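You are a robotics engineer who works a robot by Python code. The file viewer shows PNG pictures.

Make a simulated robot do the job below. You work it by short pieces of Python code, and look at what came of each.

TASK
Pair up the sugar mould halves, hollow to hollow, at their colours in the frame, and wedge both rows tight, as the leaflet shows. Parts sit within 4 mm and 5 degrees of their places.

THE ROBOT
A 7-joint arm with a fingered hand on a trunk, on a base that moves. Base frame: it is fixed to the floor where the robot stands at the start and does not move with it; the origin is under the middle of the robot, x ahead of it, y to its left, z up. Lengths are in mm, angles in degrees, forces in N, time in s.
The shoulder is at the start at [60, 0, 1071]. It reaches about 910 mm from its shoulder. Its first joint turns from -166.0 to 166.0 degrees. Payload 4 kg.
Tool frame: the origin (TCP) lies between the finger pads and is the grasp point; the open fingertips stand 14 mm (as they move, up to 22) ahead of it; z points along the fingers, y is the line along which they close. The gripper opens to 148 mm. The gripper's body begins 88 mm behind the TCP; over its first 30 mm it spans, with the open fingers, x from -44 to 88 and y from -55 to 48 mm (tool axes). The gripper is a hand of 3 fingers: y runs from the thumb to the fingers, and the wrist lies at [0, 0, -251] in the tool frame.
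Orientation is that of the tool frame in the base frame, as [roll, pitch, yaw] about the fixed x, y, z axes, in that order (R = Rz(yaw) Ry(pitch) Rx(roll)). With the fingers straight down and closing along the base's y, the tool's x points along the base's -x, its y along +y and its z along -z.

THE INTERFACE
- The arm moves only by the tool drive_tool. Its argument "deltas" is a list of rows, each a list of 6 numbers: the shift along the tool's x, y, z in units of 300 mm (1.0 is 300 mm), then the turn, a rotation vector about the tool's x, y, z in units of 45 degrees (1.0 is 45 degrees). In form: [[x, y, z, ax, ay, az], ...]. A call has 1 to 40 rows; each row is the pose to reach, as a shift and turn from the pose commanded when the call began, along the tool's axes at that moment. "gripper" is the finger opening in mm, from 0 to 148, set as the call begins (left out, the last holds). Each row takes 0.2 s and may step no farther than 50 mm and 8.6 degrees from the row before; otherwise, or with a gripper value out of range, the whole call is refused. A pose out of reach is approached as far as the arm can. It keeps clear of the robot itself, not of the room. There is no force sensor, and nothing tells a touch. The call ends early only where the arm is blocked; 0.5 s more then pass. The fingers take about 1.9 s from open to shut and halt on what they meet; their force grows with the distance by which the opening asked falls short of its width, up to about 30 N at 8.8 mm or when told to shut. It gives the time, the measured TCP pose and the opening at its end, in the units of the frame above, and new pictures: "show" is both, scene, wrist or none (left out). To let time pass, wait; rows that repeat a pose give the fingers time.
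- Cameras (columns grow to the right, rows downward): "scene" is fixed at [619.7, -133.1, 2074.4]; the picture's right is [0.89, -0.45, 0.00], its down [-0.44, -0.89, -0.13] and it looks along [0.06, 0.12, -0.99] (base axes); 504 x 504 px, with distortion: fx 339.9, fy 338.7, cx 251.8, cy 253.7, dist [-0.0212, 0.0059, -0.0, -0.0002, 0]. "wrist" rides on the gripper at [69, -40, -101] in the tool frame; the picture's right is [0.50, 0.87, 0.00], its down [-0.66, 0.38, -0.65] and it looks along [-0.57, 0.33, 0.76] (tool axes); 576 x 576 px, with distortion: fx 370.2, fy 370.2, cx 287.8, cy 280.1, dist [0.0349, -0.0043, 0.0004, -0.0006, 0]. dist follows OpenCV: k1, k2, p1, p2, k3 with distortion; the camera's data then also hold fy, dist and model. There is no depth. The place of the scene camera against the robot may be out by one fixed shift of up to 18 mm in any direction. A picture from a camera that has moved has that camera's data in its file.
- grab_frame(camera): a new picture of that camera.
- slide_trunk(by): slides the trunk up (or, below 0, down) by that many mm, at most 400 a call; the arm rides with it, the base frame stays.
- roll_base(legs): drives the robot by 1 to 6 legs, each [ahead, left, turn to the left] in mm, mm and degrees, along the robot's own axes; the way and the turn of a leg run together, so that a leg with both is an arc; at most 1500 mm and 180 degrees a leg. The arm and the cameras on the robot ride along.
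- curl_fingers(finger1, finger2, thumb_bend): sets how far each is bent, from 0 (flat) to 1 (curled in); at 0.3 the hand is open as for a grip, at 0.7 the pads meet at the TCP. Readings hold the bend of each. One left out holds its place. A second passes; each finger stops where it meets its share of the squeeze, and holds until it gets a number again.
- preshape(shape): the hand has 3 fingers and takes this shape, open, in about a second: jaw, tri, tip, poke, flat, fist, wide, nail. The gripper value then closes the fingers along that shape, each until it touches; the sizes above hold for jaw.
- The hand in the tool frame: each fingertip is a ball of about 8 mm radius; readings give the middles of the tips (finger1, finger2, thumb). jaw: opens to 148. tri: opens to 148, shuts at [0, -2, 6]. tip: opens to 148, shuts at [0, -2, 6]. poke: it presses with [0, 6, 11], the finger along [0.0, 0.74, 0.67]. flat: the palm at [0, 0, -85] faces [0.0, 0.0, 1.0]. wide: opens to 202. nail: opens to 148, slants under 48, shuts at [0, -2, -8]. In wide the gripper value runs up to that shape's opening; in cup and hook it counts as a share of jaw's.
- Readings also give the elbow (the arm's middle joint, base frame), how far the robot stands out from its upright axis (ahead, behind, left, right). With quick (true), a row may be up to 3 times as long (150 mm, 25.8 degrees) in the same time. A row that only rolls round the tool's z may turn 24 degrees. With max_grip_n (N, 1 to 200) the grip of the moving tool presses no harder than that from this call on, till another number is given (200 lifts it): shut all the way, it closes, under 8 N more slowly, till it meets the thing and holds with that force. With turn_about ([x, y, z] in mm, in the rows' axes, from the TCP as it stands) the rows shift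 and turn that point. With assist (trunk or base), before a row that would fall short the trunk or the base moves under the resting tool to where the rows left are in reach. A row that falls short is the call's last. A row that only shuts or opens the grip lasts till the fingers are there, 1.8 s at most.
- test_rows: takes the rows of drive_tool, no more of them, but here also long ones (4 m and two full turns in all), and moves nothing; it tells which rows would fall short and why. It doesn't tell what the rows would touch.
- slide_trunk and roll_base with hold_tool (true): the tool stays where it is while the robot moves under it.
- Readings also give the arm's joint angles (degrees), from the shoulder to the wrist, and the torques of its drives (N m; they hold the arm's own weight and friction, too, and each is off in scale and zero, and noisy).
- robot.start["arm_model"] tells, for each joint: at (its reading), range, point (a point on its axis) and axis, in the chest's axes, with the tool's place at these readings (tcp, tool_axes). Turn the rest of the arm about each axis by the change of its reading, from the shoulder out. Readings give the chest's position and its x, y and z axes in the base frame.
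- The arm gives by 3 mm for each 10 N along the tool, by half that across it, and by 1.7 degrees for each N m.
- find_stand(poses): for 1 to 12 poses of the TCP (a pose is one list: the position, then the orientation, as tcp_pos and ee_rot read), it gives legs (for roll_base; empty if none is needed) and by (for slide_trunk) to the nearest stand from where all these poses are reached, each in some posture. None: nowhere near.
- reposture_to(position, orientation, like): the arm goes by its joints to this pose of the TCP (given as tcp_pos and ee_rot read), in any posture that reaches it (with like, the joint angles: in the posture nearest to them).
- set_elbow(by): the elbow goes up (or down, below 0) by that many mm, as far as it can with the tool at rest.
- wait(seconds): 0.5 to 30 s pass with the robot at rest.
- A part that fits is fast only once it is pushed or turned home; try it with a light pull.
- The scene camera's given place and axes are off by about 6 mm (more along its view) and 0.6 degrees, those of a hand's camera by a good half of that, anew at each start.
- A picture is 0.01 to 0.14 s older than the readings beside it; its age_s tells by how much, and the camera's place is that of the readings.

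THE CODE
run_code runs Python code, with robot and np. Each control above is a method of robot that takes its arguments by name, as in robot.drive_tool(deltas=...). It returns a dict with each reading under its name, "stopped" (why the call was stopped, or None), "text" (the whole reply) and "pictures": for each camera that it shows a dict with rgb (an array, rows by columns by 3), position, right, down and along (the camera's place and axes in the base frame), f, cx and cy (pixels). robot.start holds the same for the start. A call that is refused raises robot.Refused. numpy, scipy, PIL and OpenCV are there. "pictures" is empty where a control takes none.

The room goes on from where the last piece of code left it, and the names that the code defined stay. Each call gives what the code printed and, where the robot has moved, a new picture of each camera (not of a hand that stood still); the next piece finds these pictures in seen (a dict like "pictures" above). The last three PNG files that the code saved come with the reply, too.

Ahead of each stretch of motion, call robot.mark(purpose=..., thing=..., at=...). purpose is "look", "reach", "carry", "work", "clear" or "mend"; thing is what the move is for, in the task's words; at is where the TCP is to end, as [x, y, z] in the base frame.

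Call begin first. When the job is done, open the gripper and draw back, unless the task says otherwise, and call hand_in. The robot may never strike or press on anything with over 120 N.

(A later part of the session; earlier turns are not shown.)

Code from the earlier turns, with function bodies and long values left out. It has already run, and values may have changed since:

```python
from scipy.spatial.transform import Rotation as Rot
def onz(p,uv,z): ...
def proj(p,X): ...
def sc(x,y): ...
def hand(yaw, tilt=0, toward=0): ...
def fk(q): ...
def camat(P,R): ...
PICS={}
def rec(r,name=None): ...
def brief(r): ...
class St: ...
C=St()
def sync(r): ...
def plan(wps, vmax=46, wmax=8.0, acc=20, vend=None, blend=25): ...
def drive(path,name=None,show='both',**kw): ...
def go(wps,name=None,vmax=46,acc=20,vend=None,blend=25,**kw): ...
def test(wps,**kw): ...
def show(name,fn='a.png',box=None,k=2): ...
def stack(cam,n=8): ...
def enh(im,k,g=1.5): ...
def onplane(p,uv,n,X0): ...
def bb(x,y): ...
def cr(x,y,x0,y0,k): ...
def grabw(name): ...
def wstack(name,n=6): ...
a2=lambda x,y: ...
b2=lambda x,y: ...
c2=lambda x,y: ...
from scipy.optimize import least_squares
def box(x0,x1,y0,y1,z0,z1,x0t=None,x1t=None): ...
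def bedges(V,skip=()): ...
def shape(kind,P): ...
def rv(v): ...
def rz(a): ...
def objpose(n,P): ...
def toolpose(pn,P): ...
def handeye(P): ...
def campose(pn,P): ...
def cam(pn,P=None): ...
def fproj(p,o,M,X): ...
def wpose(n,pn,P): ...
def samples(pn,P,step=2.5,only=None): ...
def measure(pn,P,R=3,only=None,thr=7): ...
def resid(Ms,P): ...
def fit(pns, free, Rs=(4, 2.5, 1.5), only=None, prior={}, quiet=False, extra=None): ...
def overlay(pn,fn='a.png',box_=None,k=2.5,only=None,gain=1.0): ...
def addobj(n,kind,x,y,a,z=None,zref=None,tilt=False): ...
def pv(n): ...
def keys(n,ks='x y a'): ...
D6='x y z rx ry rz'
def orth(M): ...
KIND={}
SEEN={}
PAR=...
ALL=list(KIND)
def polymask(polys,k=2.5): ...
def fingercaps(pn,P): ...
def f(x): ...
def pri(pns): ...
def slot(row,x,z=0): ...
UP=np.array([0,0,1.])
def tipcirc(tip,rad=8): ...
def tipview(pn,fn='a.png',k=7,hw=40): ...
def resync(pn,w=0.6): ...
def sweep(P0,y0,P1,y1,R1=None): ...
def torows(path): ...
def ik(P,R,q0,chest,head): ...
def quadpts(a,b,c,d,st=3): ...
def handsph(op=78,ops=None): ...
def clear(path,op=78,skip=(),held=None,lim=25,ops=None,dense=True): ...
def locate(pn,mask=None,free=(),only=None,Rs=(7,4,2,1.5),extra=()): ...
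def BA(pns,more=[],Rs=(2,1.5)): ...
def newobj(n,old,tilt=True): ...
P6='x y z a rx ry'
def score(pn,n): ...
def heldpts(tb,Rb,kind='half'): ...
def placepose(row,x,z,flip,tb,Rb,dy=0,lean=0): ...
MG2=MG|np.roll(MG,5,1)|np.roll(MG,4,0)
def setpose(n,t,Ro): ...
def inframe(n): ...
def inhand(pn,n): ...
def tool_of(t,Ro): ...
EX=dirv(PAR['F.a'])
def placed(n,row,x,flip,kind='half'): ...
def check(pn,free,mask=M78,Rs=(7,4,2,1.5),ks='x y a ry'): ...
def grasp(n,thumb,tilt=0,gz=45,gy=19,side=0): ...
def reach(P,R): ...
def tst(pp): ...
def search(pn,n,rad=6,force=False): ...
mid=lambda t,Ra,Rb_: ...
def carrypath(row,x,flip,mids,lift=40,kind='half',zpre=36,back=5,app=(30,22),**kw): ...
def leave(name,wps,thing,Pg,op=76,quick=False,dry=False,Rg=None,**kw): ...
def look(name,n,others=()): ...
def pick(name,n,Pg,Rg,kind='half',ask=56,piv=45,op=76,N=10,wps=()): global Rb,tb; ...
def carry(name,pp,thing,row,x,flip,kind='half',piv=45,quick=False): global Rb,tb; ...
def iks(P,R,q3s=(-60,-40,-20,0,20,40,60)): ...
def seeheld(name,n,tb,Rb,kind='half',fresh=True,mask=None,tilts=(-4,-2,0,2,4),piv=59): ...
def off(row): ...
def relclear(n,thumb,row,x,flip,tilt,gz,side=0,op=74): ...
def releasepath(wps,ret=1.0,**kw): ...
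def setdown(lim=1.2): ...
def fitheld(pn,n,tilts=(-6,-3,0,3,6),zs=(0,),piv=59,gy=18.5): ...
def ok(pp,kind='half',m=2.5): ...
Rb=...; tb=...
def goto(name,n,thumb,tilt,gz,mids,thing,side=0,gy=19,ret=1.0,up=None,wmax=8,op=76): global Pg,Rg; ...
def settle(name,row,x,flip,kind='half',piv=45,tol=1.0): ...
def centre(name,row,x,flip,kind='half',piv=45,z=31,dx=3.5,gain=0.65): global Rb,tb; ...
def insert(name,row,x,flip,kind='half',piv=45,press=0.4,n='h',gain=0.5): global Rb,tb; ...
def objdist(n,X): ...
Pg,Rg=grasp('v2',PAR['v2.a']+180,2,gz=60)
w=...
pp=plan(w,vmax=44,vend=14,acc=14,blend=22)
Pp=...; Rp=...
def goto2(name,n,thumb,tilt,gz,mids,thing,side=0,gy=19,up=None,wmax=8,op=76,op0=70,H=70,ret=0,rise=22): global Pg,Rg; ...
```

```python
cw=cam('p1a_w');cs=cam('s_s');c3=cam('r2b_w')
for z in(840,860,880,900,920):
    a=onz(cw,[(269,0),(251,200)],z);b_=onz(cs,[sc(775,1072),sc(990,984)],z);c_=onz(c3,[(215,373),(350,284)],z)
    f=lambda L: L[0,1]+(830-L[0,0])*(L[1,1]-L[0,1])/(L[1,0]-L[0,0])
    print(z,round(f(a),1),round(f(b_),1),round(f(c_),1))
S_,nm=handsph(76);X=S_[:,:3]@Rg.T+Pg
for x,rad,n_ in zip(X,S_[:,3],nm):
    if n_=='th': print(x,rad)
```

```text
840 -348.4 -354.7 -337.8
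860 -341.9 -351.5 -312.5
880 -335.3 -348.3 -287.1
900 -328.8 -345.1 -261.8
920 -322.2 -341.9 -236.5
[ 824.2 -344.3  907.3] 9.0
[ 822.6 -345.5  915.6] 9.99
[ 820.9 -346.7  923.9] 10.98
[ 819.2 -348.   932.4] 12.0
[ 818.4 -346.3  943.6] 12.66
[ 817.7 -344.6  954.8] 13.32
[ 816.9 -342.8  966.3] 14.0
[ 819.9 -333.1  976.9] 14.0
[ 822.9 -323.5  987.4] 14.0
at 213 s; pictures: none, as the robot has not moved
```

```python
pick('p1g','p1',Pg,Rg,piv=58)
Rp=placepose(-1,-130,0,True,tb,Rb)[1]
pp=carrypath(-1,-130,True,[([830,-230,1010],mid(.2,C.R,Rp)),([770,0,1010],mid(.95,C.R,Rp))],lift=55,app=(34,10),back=7,wmax=9.5)
if ok(pp):
    carry('p1p',pp,'pink mould half',-1,-130,True,piv=58,quick=True)
    Pp,Rp=placepose(-1,-130,0,True,tb,Rb);cl=clear([(Pp,Rp)],72,dense=False,lim=12);print(cl)
    if cl.get('F',(9,))[0]>1: print(settle('p1',-1,-130,True,piv=58))
```

```text
{'p1': (3.9, 'f1', 1)}
t 214.2 tcp [845.3, -302.0, 902.4] err [1.4 0.7 1.2] [0.09, -0.04, 0.26] open 75.3 q [18.5, 64.0, -2.7, 53.5, -15.0, 56.1, -82.2] chest [221.5, 40.5, 1144.8]
t 215.5 tcp [845.5, -301.8, 902.3] err [1.6 0.9 1.1] [0.1, -0.26, 0.28] open 54.6 q [18.5, 64.0, -2.7, 53.5, -15.0, 56.1, -82.2] chest [221.5, 40.5, 1144.8]
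[[32.8, 15.9, 4.8], [-32.1, 13.3, 5.4], [0.5, -28.8, 4.1]]
p1g_w 23 med 0.11 | 
score 0.69 (0.69) moved 0.9 mm 1.0 deg in tool: bottom [ 7.4 31.6 63.1] grip [ 0.3 17.6  7.3]
{'x': -0.46, 'y': -0.74, 'z': -0.3, 'rx': 0.0, 'ry': 0.04, 'rz': 0.02} {'pos': [29.66, -370.87, -12.07], 'yaw': 81.9, 'lean_x': 0.03, 'lean_y': 0.66}
cmd error [1.1 0.2 0.8] [0.1, -0.22, 0.29]
15 reach 623 {'table': (2.8, 'held', 0), 'F': (8.3, 'held', 14), 'B5': (6.5, 'held', 14)}
t 219.3 tcp [765.8, 73.2, 949.0] err [ 1.6  1.  -0.9] [-0.34, -0.06, -0.12] open 56.9 q [-19.1, 47.7, -13.4, 78.9, 8.2, 70.3, 16.5] chest [222.9, 41.0, 1146.7]
[[32.1, 17.3, 5.9], [-32.4, 17.9, 6.0], [0.0, -35.6, 5.4]]
p1p_w 1018 med 0.32 | 
score 0.74 (0.74) moved 0.4 mm 2.4 deg in tool: bottom [ 6.9 33.7 62.5] grip [ 0.5 17.3  7.2]
{'x': 0.13, 'y': 0.11, 'z': -1.07, 'rx': -0.18, 'ry': 0.32, 'rz': 0.05} {'pos': [-133.64, -46.65, 34.22], 'yaw': -0.04, 'lean_x': -2.22, 'lean_y': 1.29}
cmd error [ 1.7  1.1 -2. ] [-0.51, 0.26, -0.06]
{'A4': (8.3, 'f1', 0), 'A5': (5.8, 'f1', 0), 'A6': (7.7, 'f1', 0), 'B5': (3.2, 'f1', 0)}
t 220.2 tcp [768.1, 70.5, 945.5] err [ 0.5 -0.9  0.3] [0.42, -0.37, -0.02] open 56.7 q [-17.5, 49.0, -12.6, 76.9, 9.1, 72.1, 14.9] chest [222.8, 41.1, 1146.7]
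p1q_w 988 med 0.30 | 
score 0.76 (0.76) moved 0.3 mm 0.8 deg in tool: bottom [ 6.8 34.3 62.5] grip [ 0.7 17.5  7.4]
{'x': -0.39, 'y': -0.21, 'z': -0.32, 'rx': -0.19, 'ry': 0.33, 'rz': 0.06} {'pos': [-132.57, -47.79, 30.74], 'yaw': -0.58, 'lean_x': -0.96, 'lean_y': 0.5}
cmd error [ 0.1 -1.1 -0. ] [0.23, -0.05, 0.04]
{'B5': (0.1, 'f1', 4)}
t 221.7 tcp [772.8, 69.9, 915.5] err [1.2 1.1 0.8] [-0.21, -0.29, -0.24] open 56.8 q [-16.6, 53.1, -11.9, 74.9, 9.5, 70.8, 14.2] chest [222.8, 41.0, 1146.7]
[[31.7, 17.5, 5.4], [-32.4, 17.9, 6.0], [0.0, -35.6, 5.4]]
p1d_w 1050 med 0.34 | 
score 0.78 (0.78) moved 0.9 mm 0.6 deg in tool: bottom [ 7.1 33.1 62.1] grip [ 0.8 16.8  6.8]
{'x': -1.07, 'y': -0.32, 'z': 0.12, 'rx': -0.12, 'ry': 0.31, 'rz': 0.12} {'pos': [-130.58, -46.66, 1.66], 'yaw': 0.06, 'lean_x': 0.41, 'lean_y': 0.08}
cmd error [0.1 0.7 0.9] [-0.33, 0.03, -0.11]
True
at 222 s; pictures: scene, wrist
```

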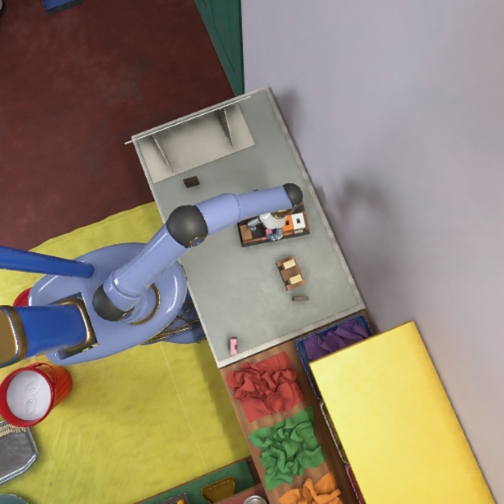

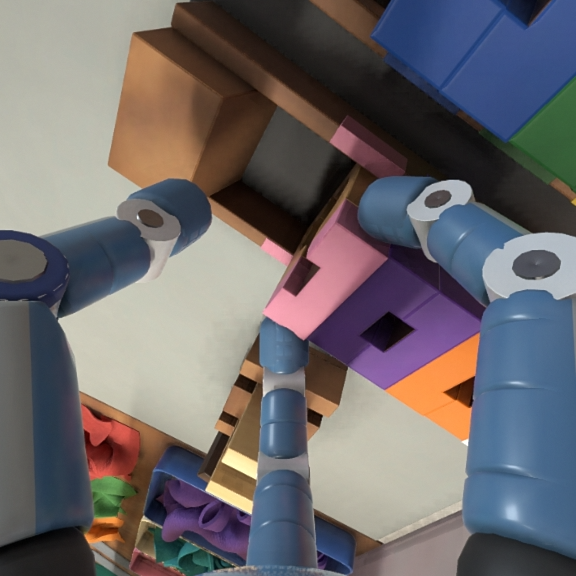

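```python
setdown(1.8)
placed('B6',-1,-130.6,True)
print(goto('p2a','p2',lambda:PAR['p2.a']+180,-15,57,[([660,-50,990],.4),([520,-210,980],.95)],'pink mould half',op=75,ret=.5))
```

```text
13 reach 396 566 {'p2': (4.5, 'f1', 16), 'A4': (8.5, 'f1', 0), 'A5': (5.1, 'f1', 0), 'A6': (7.0, 'f1', 1), 'B4': (14.6, 'f2', 0), 'B5': (4.3, 'f1', 0), 'B6': (3.7, 'f1', 0)}
t 226.0 tcp [472.6, -246.4, 933.4] err [-2.1 -1.9 -3.9] [0.31, -0.03, -0.03] open 74.8 q [24.2, 30.4, -25.4, 118.7, 7.6, 47.2, -34.8] chest [222.1, 39.2, 1146.3]
p2a_w 245 med 0.13 | 
p2 score 0.76 {'x': 489.99, 'y': -251.46, 'a': -24.57} -> {'x': 489.96, 'y': -251.46, 'a': -24.84} {'x': 0.03, 'y': -0.0, 'z': -0.94, 'rx': 0.07, 'ry': 0.02, 'rz': 0.0}
cmd error [-2.1 -1.9 -4.9] [0.39, -0.02, -0.03]
True
at 226 s; pictures: scene, wrist
```

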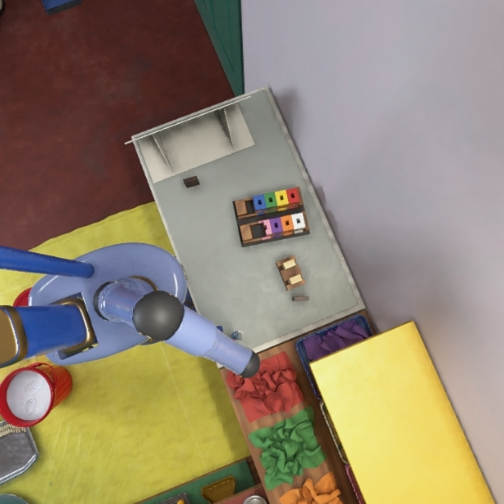

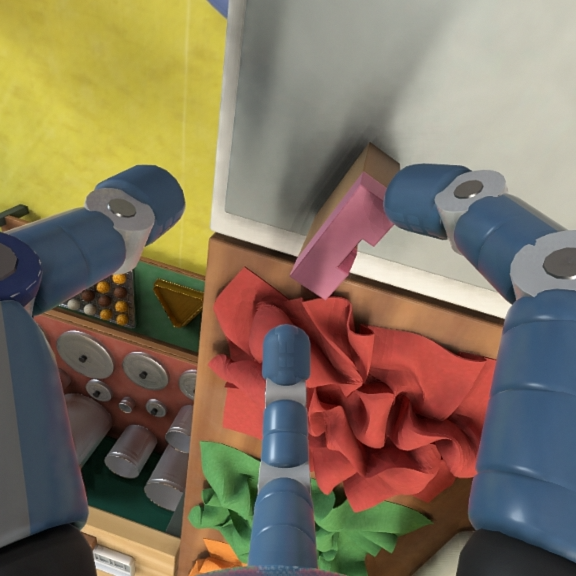

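```python
pick('p2g','p2',Pg,Rg,piv=57,op=75)
Rp=placepose(-1,-150,0,False,tb,Rb)[1]
pp=carrypath(-1,-150,False,[([530,-190,990],mid(.2,C.R,Rp)),([700,30,1005],mid(.95,C.R,Rp))],lift=50,app=(40,6),back=7)
if ok(pp):
    carry('p2p',pp,'pink mould half',-1,-150,False,piv=57)
    Pp,Rp=placepose(-1,-150,0,False,tb,Rb);cl=clear([(Pp,Rp)],72,dense=False,lim=12);print(cl)
    if cl.get('F',(9,))[0]>1: print(settle('p2',-1,-150,False,piv=57))
```

```text
{'p2': (3.4, 'f1', 1)}
t 227.1 tcp [476.4, -241.3, 900.4] err [1.7 3.1 0.1] [0.14, -0.4, -0.36] open 74.8 q [25.1, 34.4, -23.5, 119.7, 10.0, 42.1, -35.0] chest [222.1, 39.2, 1146.2]
t 228.4 tcp [476.4, -241.4, 900.4] err [1.7 3.  0.1] [0.05, -0.36, -0.36] open 53.2 q [25.1, 34.4, -23.5, 119.6, 10.0, 42.1, -35.1] chest [222.1, 39.2, 1146.2]
[[32.1, 14.2, 4.4], [-32.0, 13.9, 4.6], [-0.1, -28.7, 4.5]]
no reference in view
score 0.77 (0.77) moved 3.1 mm 1.4 deg in tool: bottom [-0.7 31.  62. ] grip [-0.5 17.6  6.6]
{'x': 0.0, 'y': 0.0, 'z': 0.0, 'rx': 0.0, 'ry': 0.0, 'rz': 0.0} {'pos': [-331.25, -427.9, -11.97], 'yaw': -10.08, 'lean_x': 1.11, 'lean_y': -0.13}
cmd error [1.7 3.  0.1] [0.05, -0.36, -0.36]
14 reach 522 {'table': (3.1, 'held', 0), 'F': (8.3, 'held', 13), 'B6': (6.5, 'held', 13)}
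t 232.1 tcp [744.0, 77.1, 949.8] err [-0.3  0.4  1.7] [-0.15, 0.05, -0.18] open 55.7 q [-15.6, 41.7, -10.5, 89.0, 12.2, 63.5, 9.9] chest [222.0, 39.9, 1144.6]
[[31.7, 18.2, 6.7], [-32.1, 17.2, 6.1], [0.1, -36.1, 6.7]]
p2p_w 1030 med 0.31 | 
score 0.78 (0.78) moved 0.6 mm 1.8 deg in tool: bottom [-0.7 32.5 61.7] grip [ 0.  17.5  6.8]
{'x': -0.88, 'y': 0.11, 'z': -1.49, 'rx': -0.22, 'ry': 0.06, 'rz': 0.12} {'pos': [-156.8, -47.27, 36.1], 'yaw': -0.25, 'lean_x': -1.68, 'lean_y': 0.88}
cmd error [-1.2  0.5  0.2] [-0.36, 0.11, -0.06]
{'A6': (8.6, 'f1', 0), 'A7': (9.7, 'f1', 0), 'B6': (3.9, 'f2', 0)}
{'B6': (0.5, 'f1', 5)}
t 233.7 tcp [752.9, 76.1, 912.9] err [1.2 2.3 0.2] [0.3, 0.25, 0.23] open 56.3 q [-13.6, 47.8, -9.2, 84.9, 13.3, 63.3, 8.0] chest [222.0, 40.0, 1144.6]
[[30.7, 17.9, 6.6], [-32.1, 17.2, 6.1], [0.1, -36.1, 6.7]]
p2d_w 1308 med 0.25 | 
score 0.74 (0.74) moved 1.3 mm 0.3 deg in tool: bottom [-1.  31.7 60.8] grip [-0.2 16.5  5.9]
{'x': -0.77, 'y': -0.53, 'z': -0.18, 'rx': -0.23, 'ry': -0.09, 'rz': 0.04} {'pos': [-150.39, -45.53, 1.07], 'yaw': 0.03, 'lean_x': -0.01, 'lean_y': 0.01}
cmd error [0.4 1.8 0. ] [0.07, 0.17, 0.27]
True
at 234 s; pictures: scene, wrist
```

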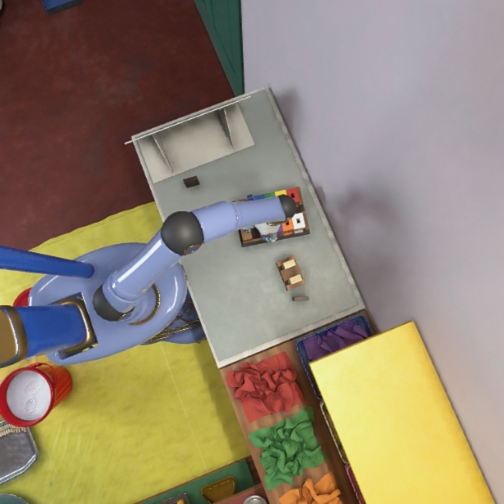

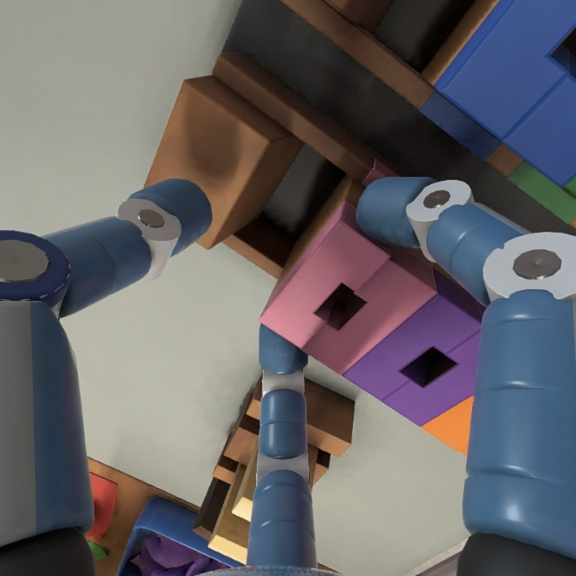

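```python
placed('B7',-1,-150.5,False)
for tl in(-21,-12):
    relclear('s2',PAR['s2.a']+180,-1,-168,False,tl,49,op=72)
relclear('s1',PAR['s1.a'],1,-168,False,-21,49,op=72)
print(goto('s2a','s2',lambda:PAR['s2.a']+180,-21,49,[([740,-60,1000],.5),([755,-200,985],1.0)],'spacer',gy=20,op=76,ret=.5))
overlay('s2a_w',k=1.5)
```

```text
s2 -21 49 0 reach 553 557 [(11.4, 'f2', 0), (10.0, 'th', 0)] {'T': (19.8, 'f1', 0), 'k1': (16.1, 'f1', 0)}
s2 -12 49 0 reach 551 556 [(4.1, 'th', 0), (1.3, 'th', 0)] {'T': (21.3, 'f1', 0), 'k1': (22.5, 'f1', 0)}
s1 -21 49 0 reach 407 412 [(8.0, 'f2', 1), (7.8, 'f2', 1)] {}
14 reach 534 553 {'F': (16.0, 'th', 0), 's2': (5.4, 'f1', 17), 'k1': (16.8, 'f1', 17), 'A5': (9.9, 'f1', 0), 'A6': (6.0, 'f1', 0), 'A7': (7.4, 'f1', 0), 'B5': (13.3, 'f2', 0), 'B6': (3.5, 'f2', 0), 'B7': (3.1, 'f2', 1)}
t 238.3 tcp [768.7, -228.0, 928.0] err [ 0.9 -0.  -0.9] [0.06, -0.36, 0.19] open 75.3 q [9.7, 49.3, -6.2, 79.8, -19.9, 54.2, -73.3] chest [222.4, 41.0, 1145.1]
s2a_w 288 med 0.14 | 
s2 score 0.85 {'x': 774.55, 'y': -212.9, 'a': 66.01} -> {'x': 774.86, 'y': -212.87, 'a': 66.24} {'x': 0.46, 'y': -1.55, 'z': -1.36, 'rx': 0.15, 'ry': 0.15, 'rz': 0.06}
cmd error [ 1.3 -1.6 -2.3] [0.21, -0.21, 0.24]
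True
at 238 s; pictures: scene, wrist, a.png
```

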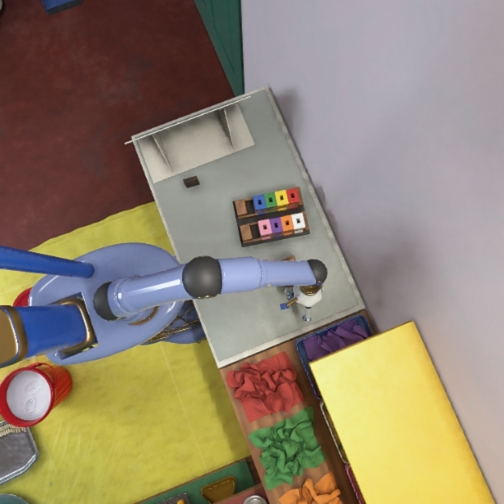

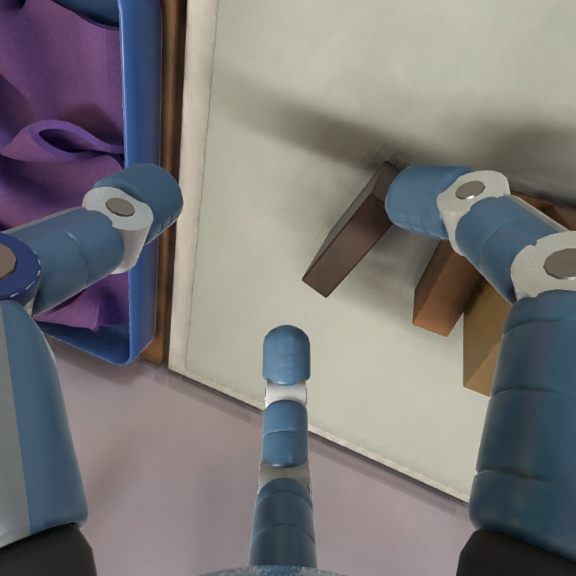

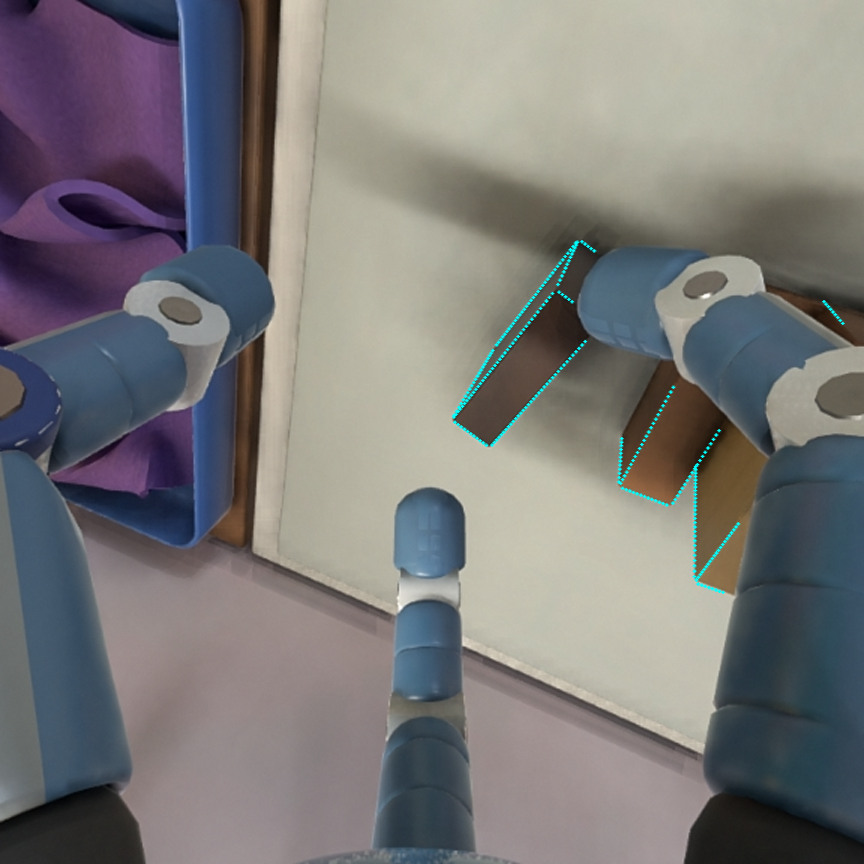

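```python
Pg,Rg=grasp('s2',PAR['s2.a']+180,-18,gz=50,gy=19.5)
pick('s2g','s2',Pg,Rg,kind='spacer',piv=50,op=76,ask=55)
overlay('s2g_w',k=4,box_=(220,120,500,400),gain=1.5)
```

```text
{'s2': (4.9, 'f1', 1)}
t 239.3 tcp [767.3, -227.6, 897.0] err [-0.8  0.5  2.7] [-0.04, -0.09, -0.14] open 75.3 q [11.9, 51.7, -4.7, 80.5, -18.5, 50.5, -74.3] chest [222.3, 40.6, 1145.2]
t 241.0 tcp [767.3, -227.6, 897.4] err [-0.8  0.5  3.1] [-0.04, -0.09, -0.14] open 56.6 q [11.9, 51.6, -4.7, 80.6, -18.5, 50.5, -74.3] chest [222.3, 40.7, 1145.2]
[[32.5, 19.5, 6.1], [-32.7, 19.4, 6.6], [0.0, -34.8, 6.2]]
s2g_w 95 med 0.14 | 
score 0.86 (0.86) moved 1.5 mm 0.8 deg in tool: bottom [-0.2 34.2 55.9] grip [-0.1 19.4  8.1]
{'x': 0.11, 'y': -0.86, 'z': -0.4, 'rx': 0.19, 'ry': 0.07, 'rz': 0.06} {'pos': [-66.01, -319.18, -11.23], 'yaw': 82.29, 'lean_x': 0.0, 'lean_y': 0.55}
cmd error [-0.7 -0.3  2.7] [0.15, -0.03, -0.08]
at 241 s; pictures: scene, wrist, a.png
```

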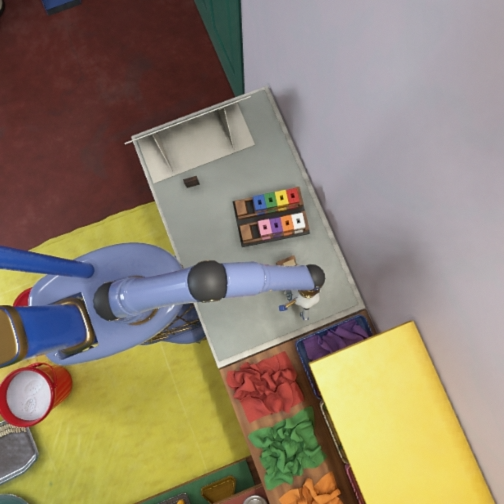

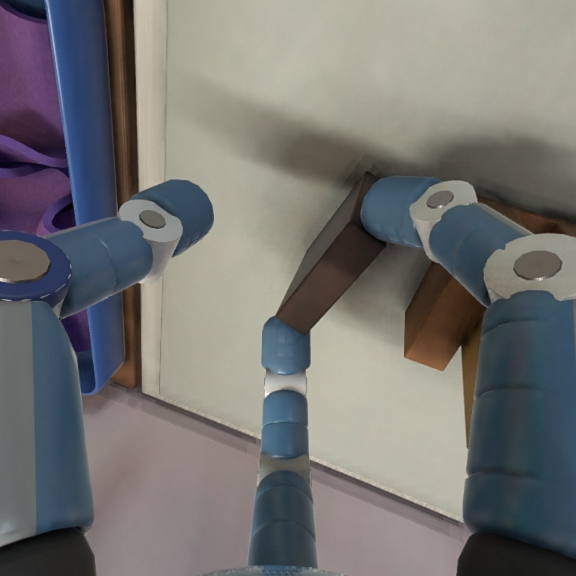

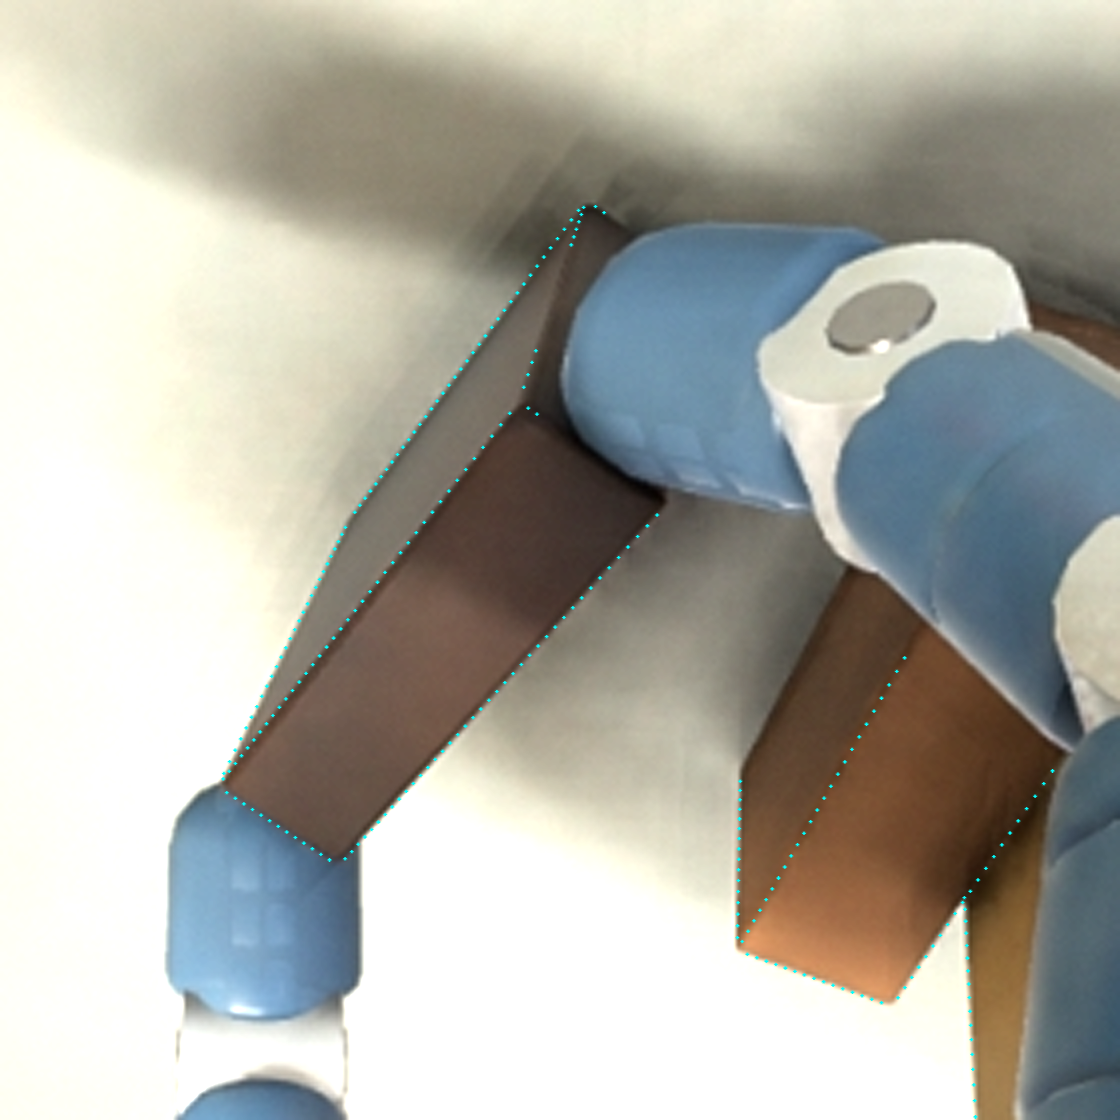

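```python
Rp=placepose(-1,-167.5,0,False,tb,Rb)[1]
pp=carrypath(-1,-167.5,False,[([740,-180,1015],mid(.2,C.R,Rp)),([715,20,1015],mid(.95,C.R,Rp))],lift=70,kind='spacer',app=(48,2),back=7,zpre=38,wmax=9.5)
if ok(pp,'spacer'):
    carry('s2p',pp,'spacer',-1,-167.5,False,kind='spacer',piv=50,quick=True)
    Pp,Rp=placepose(-1,-168,0,False,tb,Rb);cl=clear([(Pp,Rp)],72,dense=False,lim=12);print(cl)
    overlay('s2p_w',k=3,box_=(120,20,520,420),gain=1.5)
```

```text
15 reach 553 {'table': (3.1, 'held', 0), 'F': (8.2, 'held', 14), 'B7': (6.8, 'held', 14)}
t 244.6 tcp [726.4, 80.3, 944.0] err [-0.6 -1.2 -2.1] [-0.08, 0.13, -0.07] open 55.9 q [-14.1, 42.2, -8.3, 89.9, 11.9, 65.6, 11.2] chest [222.2, 40.8, 1145.2]
[[32.1, 17.9, 5.4], [-31.2, 18.0, 6.9], [0.0, -34.8, 6.2]]
s2p_w 895 med 0.25 | 
score 0.78 (0.69) moved 0.4 mm 7.7 deg in tool: bottom [ 0.4 40.7 53.2] grip [-0.  19.6  7.9]
{'x': -1.3, 'y': 1.31, 'z': -1.65, 'rx': -0.37, 'ry': 0.11, 'rz': 0.09} {'pos': [-169.51, -47.33, 34.86], 'yaw': -0.49, 'lean_x': -7.48, 'lean_y': -0.05}
cmd error [-1.9  0.1 -3.7] [-0.45, 0.24, 0.02]
{'A6': (6.4, 'f1', 0), 'A7': (6.1, 'f1', 0), 'B7': (4.0, 'f2', 0)}
at 245 s; pictures: scene, wrist, a.png
```

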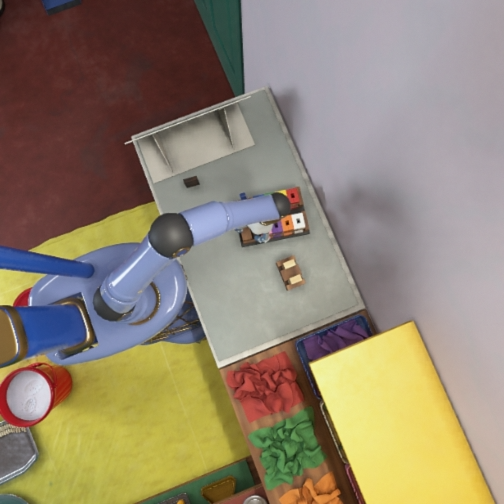

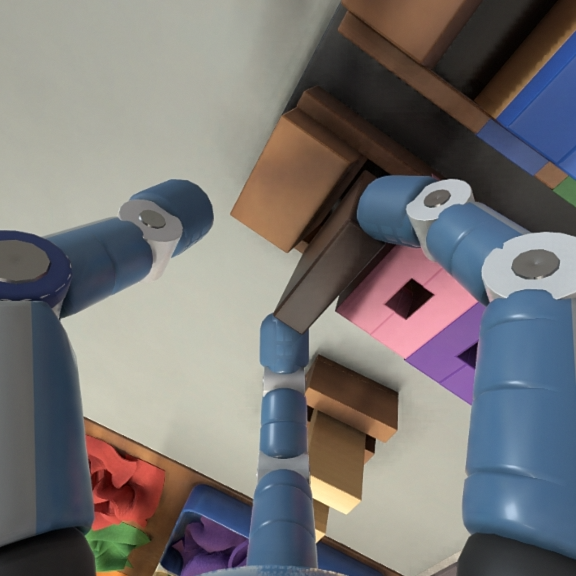

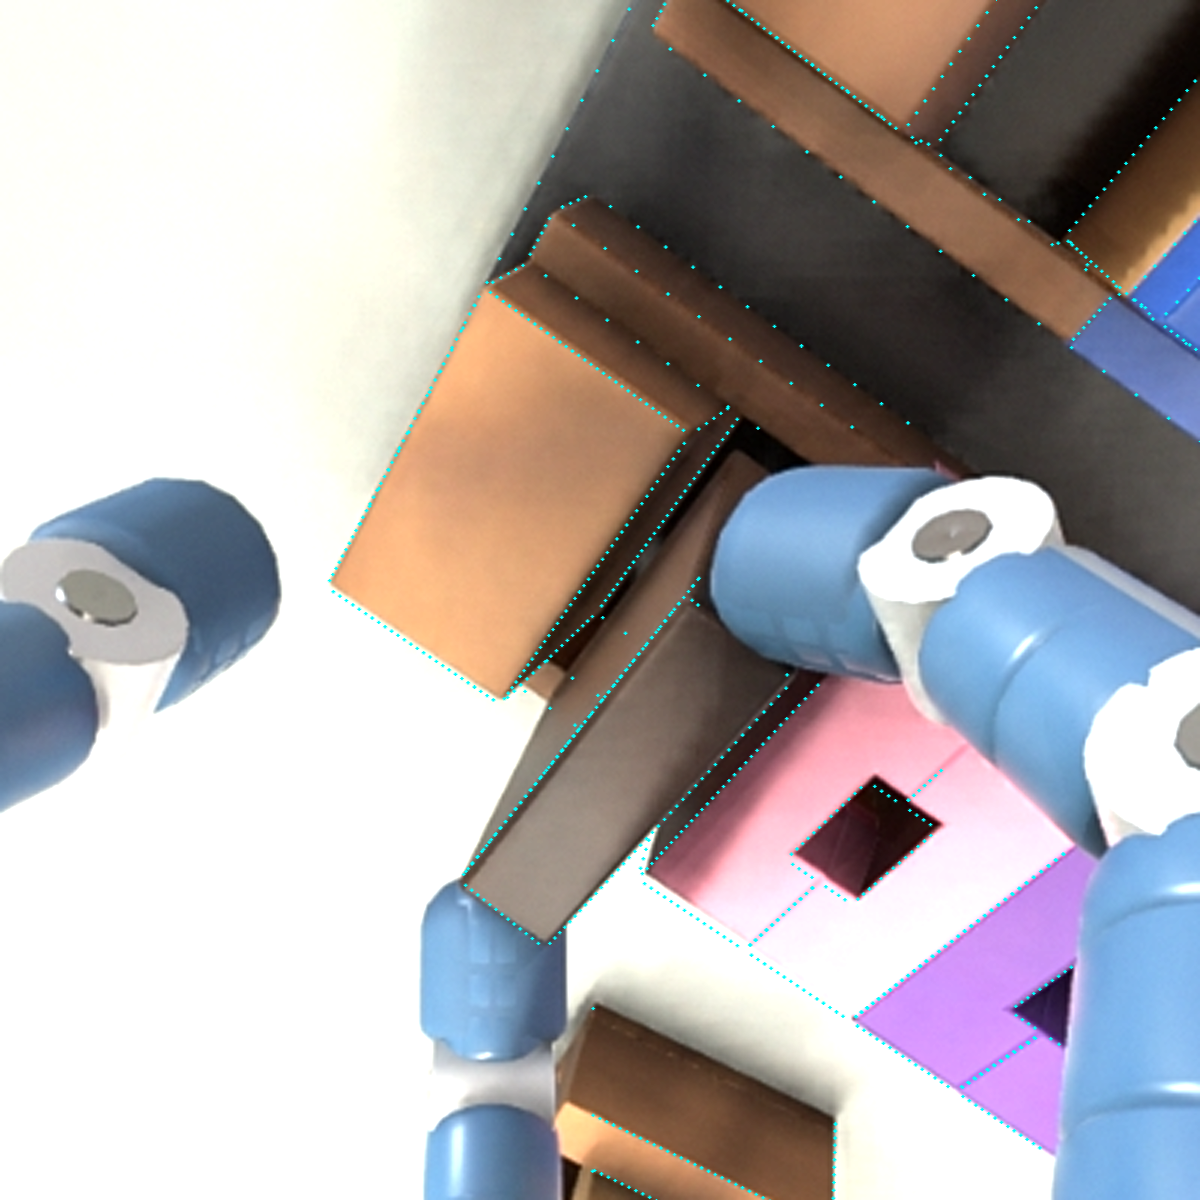

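```python
def brighten(pn):
    p=PICS[pn]
    if 'raw' not in p: p['raw']=p['rgb'];p['rgb']=(255*(p['rgb']/255.)**0.6).round().astype(np.uint8)
def refit(pn,tb0,Rb0,piv,tilts=(-3,-1.5,0,1.5,3)):
    T,R=toolpose(pn,PAR);res=[]
    for d in tilts:
        Ro0=R@Rb0;g=T+R@tb0+Ro0@[0,0,piv];R2=Ro0@rv([0,d,0]);setpose('h',g-R2@[0,0,piv],R2)
        fit([pn],keys('h',P6),Rs=(3,2,1.5,1.5),only=['h'],quiet=True);t,Ro=objpose('h',PAR)
        n=len(samples(pn,PAR,only=['h'])['h'][0]);res.append((score(pn,'h')*n,score(pn,'h'),(t,Ro)))
    b=max(res,key=lambda x:x[0]);setpose('h',*b[2]);o=inhand(pn,'h');C.good=b[1]>0.5
    print('score %.2f'%b[1],'bottom',o[0],inframe('h'));return o
T,R=toolpose('s2g_w',PAR);tbS=np.array([-0.2,34.2,55.9])
# rotation in the hand from the first fit
PAR_h=objpose('h',PAR);fit_ok=None
Pg_,Rg_=grasp('s2',PAR['s2.a']+180,-18,gz=50,gy=19.5);RbS=Rg_.T@objpose('s2',PAR)[1]
wstack('s2p_w',5);brighten('s2p_w')
tb,Rb=refit('s2p_w',tbS,RbS,50)
overlay('s2p_w',k=4,box_=(220,120,500,400))
```

```text
score 0.78 bottom [ 2.2 32.6 54.7] {'pos': [-177.67, -45.52, 35.85], 'yaw': -0.45, 'lean_x': 0.16, 'lean_y': -0.54}
at 245 s; pictures: a.png
```

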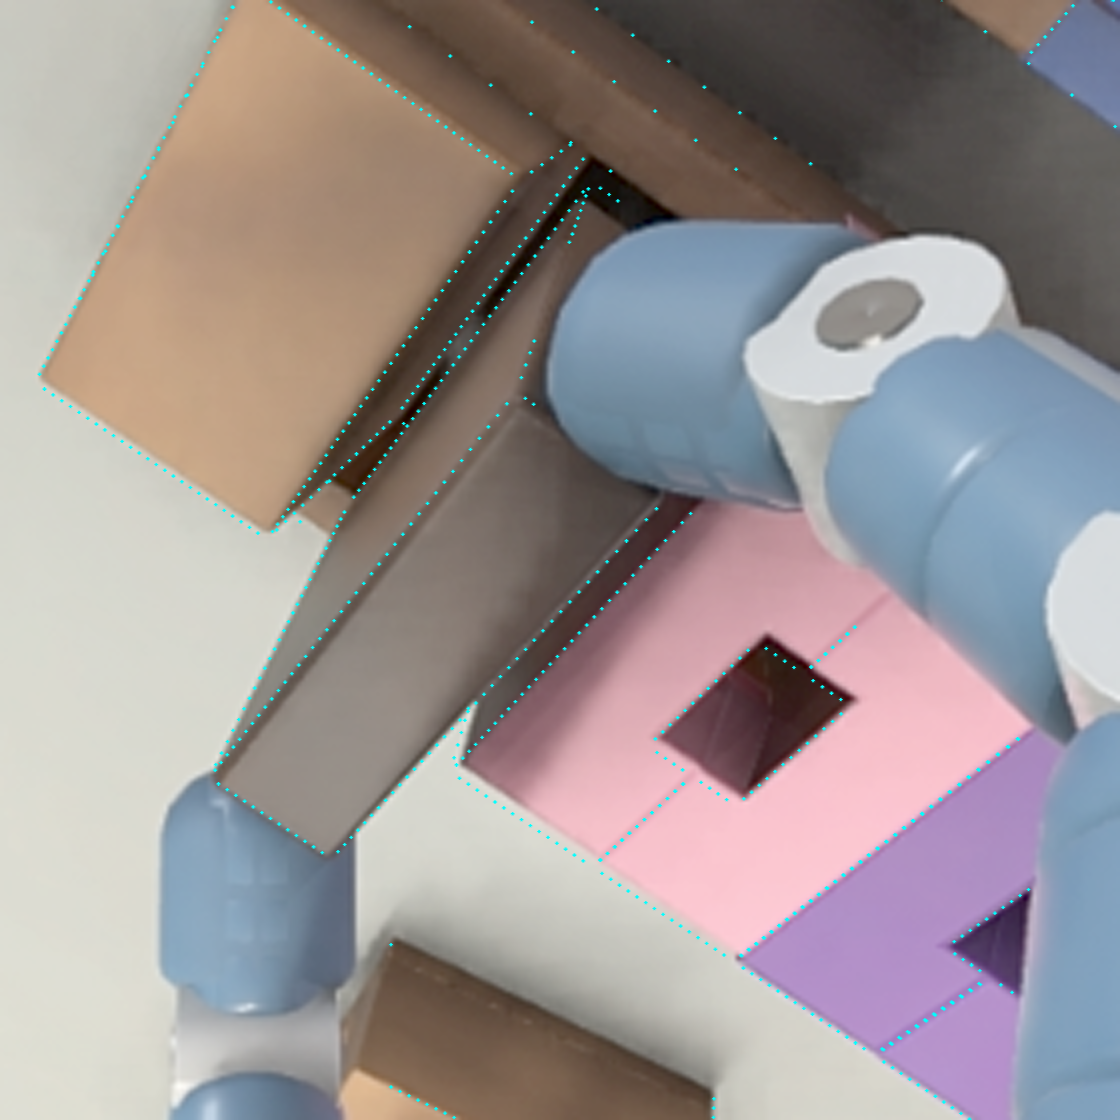

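```python
def pnp(pn,n,corners,k=4,o=(220,120)):
    c=cam(pn);ks=keys(n,P6);x0=np.array([PAR[q] for q in ks]);V=shape(KIND[n],PAR)[0][0]
    t,Ro=objpose(n,PAR);uv0=proj(c,V@Ro.T+t);M=np.array([cr(x,y,o[0],o[1],k) for x,y in corners]);idx=[np.linalg.norm(uv0-m,axis=1).argmin() for m in M]
    def f(x):
        PAR.update(zip(ks,x));t,Ro=objpose(n,PAR);return np.r_[(proj(c,V[idx]@Ro.T+t)-M).ravel(),0.1*(x-x0)]
    o_=least_squares(f,x0);r_=f(o_.x);print(idx,np.round(r_[:-6],1))
pnp('s2p_w','h',[(588,201),(333,527),(522,405),(214,778),(329,856),(661,497)])
print(inframe('h'),inhand('s2p_w','h')[0])
fit(['s2p_w'],keys('h',P6),Rs=(1.5,1.2),only=['h']);print(inframe('h'),inhand('s2p_w','h')[0],score('s2p_w','h'))
tb,Rb=inhand('s2p_w','h');overlay('s2p_w',k=4,box_=(220,120,500,400))
```

```text
[np.int64(2), np.int64(0), np.int64(6), np.int64(4), np.int64(5), np.int64(7)] [-1.7  1.4  1.7 -1.9 -0.3 -1.6 -0.7 -0.   0.3  0.6  0.8  1.3]
{'pos': [-176.79, -49.5, 32.77], 'yaw': -1.21, 'lean_x': 0.14, 'lean_y': 1.42} [-1.8 34.4 57.4]
s2p_w 162 med 0.13 | 
{'pos': [-177.62, -45.64, 35.29], 'yaw': -0.46, 'lean_x': 0.21, 'lean_y': -1.14} [ 2.  32.8 55.2] 0.757380594657606
at 245 s; pictures: a.png
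```

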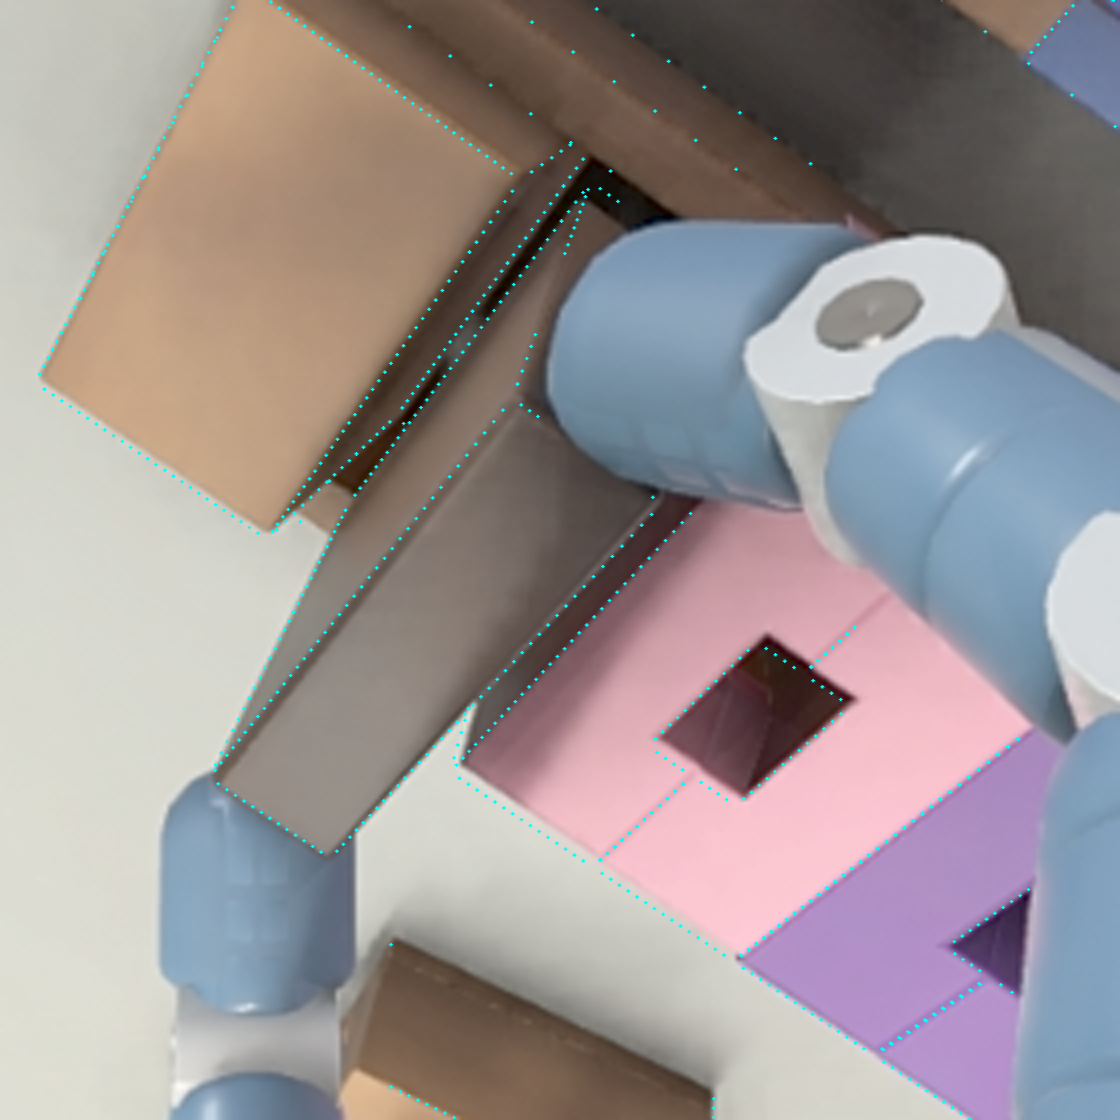

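```python
def tied(pn,tb0,Rb0,corner,piv=50,k=4,o=(220,120),n='h'):
    # edge fit with the pinch point's x and z held, and the near bottom corner as picked
    ks=keys(n,P6);T,R=toolpose(pn,PAR);setpose(n,T+R@tb0,R@Rb0);g0=tb0+Rb0@[0,0,piv];c=cam(pn);V=shape(KIND[n],PAR)[0][0]
    m=cr(*corner,o[0],o[1],k) if corner else None
    for Rr in(4,2.5,1.5):
        Ms=measure(pn,PAR,Rr,[n]);x0=np.array([PAR[q] for q in ks]);t,Ro=objpose(n,PAR)
        if corner: i=np.linalg.norm(proj(c,V@Ro.T+t)-m,axis=1).argmin()
        def f(x):
            PAR.update(zip(ks,x));t,Ro=objpose(n,PAR);g=R.T@(t+Ro@[0,0,piv]-T)-g0;r_=resid(Ms,PAR)[0];r_=r_/np.sqrt(1+(r_/(.4*Rr))**2)
            return np.r_[r_,g*[8,1,8],(proj(c,V[i]@Ro.T+t)-m)*8 if corner else [],np.degrees(Rot.from_matrix((R@Rb0).T@Ro).as_rotvec())*0.8]
        f(least_squares(f,x0).x)
    o_=inhand(pn,n);print('tied',o_[0],inframe(n),round(score(pn,n),2));C.good=True;return o_
tb,Rb=tied('s2p_w',tbS,RbS,(588,201))
e,d=off(-1)
if abs(e)<1.2:
    pp=[placepose(-1,x,z,False,tb,Rb,dy=.5*e) for x,z in[(-174.5,32),(-172.5,25),(-171,14),(-170,5),(-168.5,1.8),(-167.8,0)]]
    print(clear(pp,55,held=heldpts(tb,Rb,'spacer'),lim=8))
    r=drive(pp);print(r['fingertips'])
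    def seedark(name,corner=None):
        global tb,Rb
        pn=name+'_w';grabw(name);wstack(pn,4);brighten(pn);PICS[pn]['mask']=MG2;SEEN[pn]=list(ALL)+['h'];T,R=toolpose(pn,PAR);setpose('h',T+R@tb,R@Rb)
        fit([pn],keys(pn,D6),Rs=(8,4,2,1.5),prior={k:(0,v[1]*1.5) for k,v in pri([pn]).items()},only=ALL)
        tb,Rb=tied(pn,tb,Rb,corner);resync(pn,1.0);overlay(pn,k=4,box_=(220,120,500,400))
    seedark('s2d')
```

```text
tied [-0.4 34.  55.9] {'pos': [-176.68, -48.09, 34.26], 'yaw': -1.11, 'lean_x': -0.52, 'lean_y': 0.66} 0.43
{'F': (0.0, 'held', 5), 'B7': (-0.4, 'f1', 5)}
t 246.3 tcp [734.9, 78.7, 908.9] err [0.8 0.1 0.7] [0.31, -0.12, -0.2] open 55.4 q [-12.9, 47.1, -7.5, 87.4, 12.4, 63.5, 9.2] chest [222.2, 40.8, 1145.2]
[[30.1, 18.4, 5.8], [-31.2, 18.0, 6.9], [0.0, -34.8, 6.2]]
s2d_w 945 med 0.31 | 
tied [-0.8 33.8 56. ] {'pos': [-167.93, -47.14, 0.92], 'yaw': 0.11, 'lean_x': -0.08, 'lean_y': 0.38} 0.76
cmd error [0.1 0.7 0.8] [0.06, -0.22, -0.04]
at 246 s; pictures: scene, wrist, a.png
```

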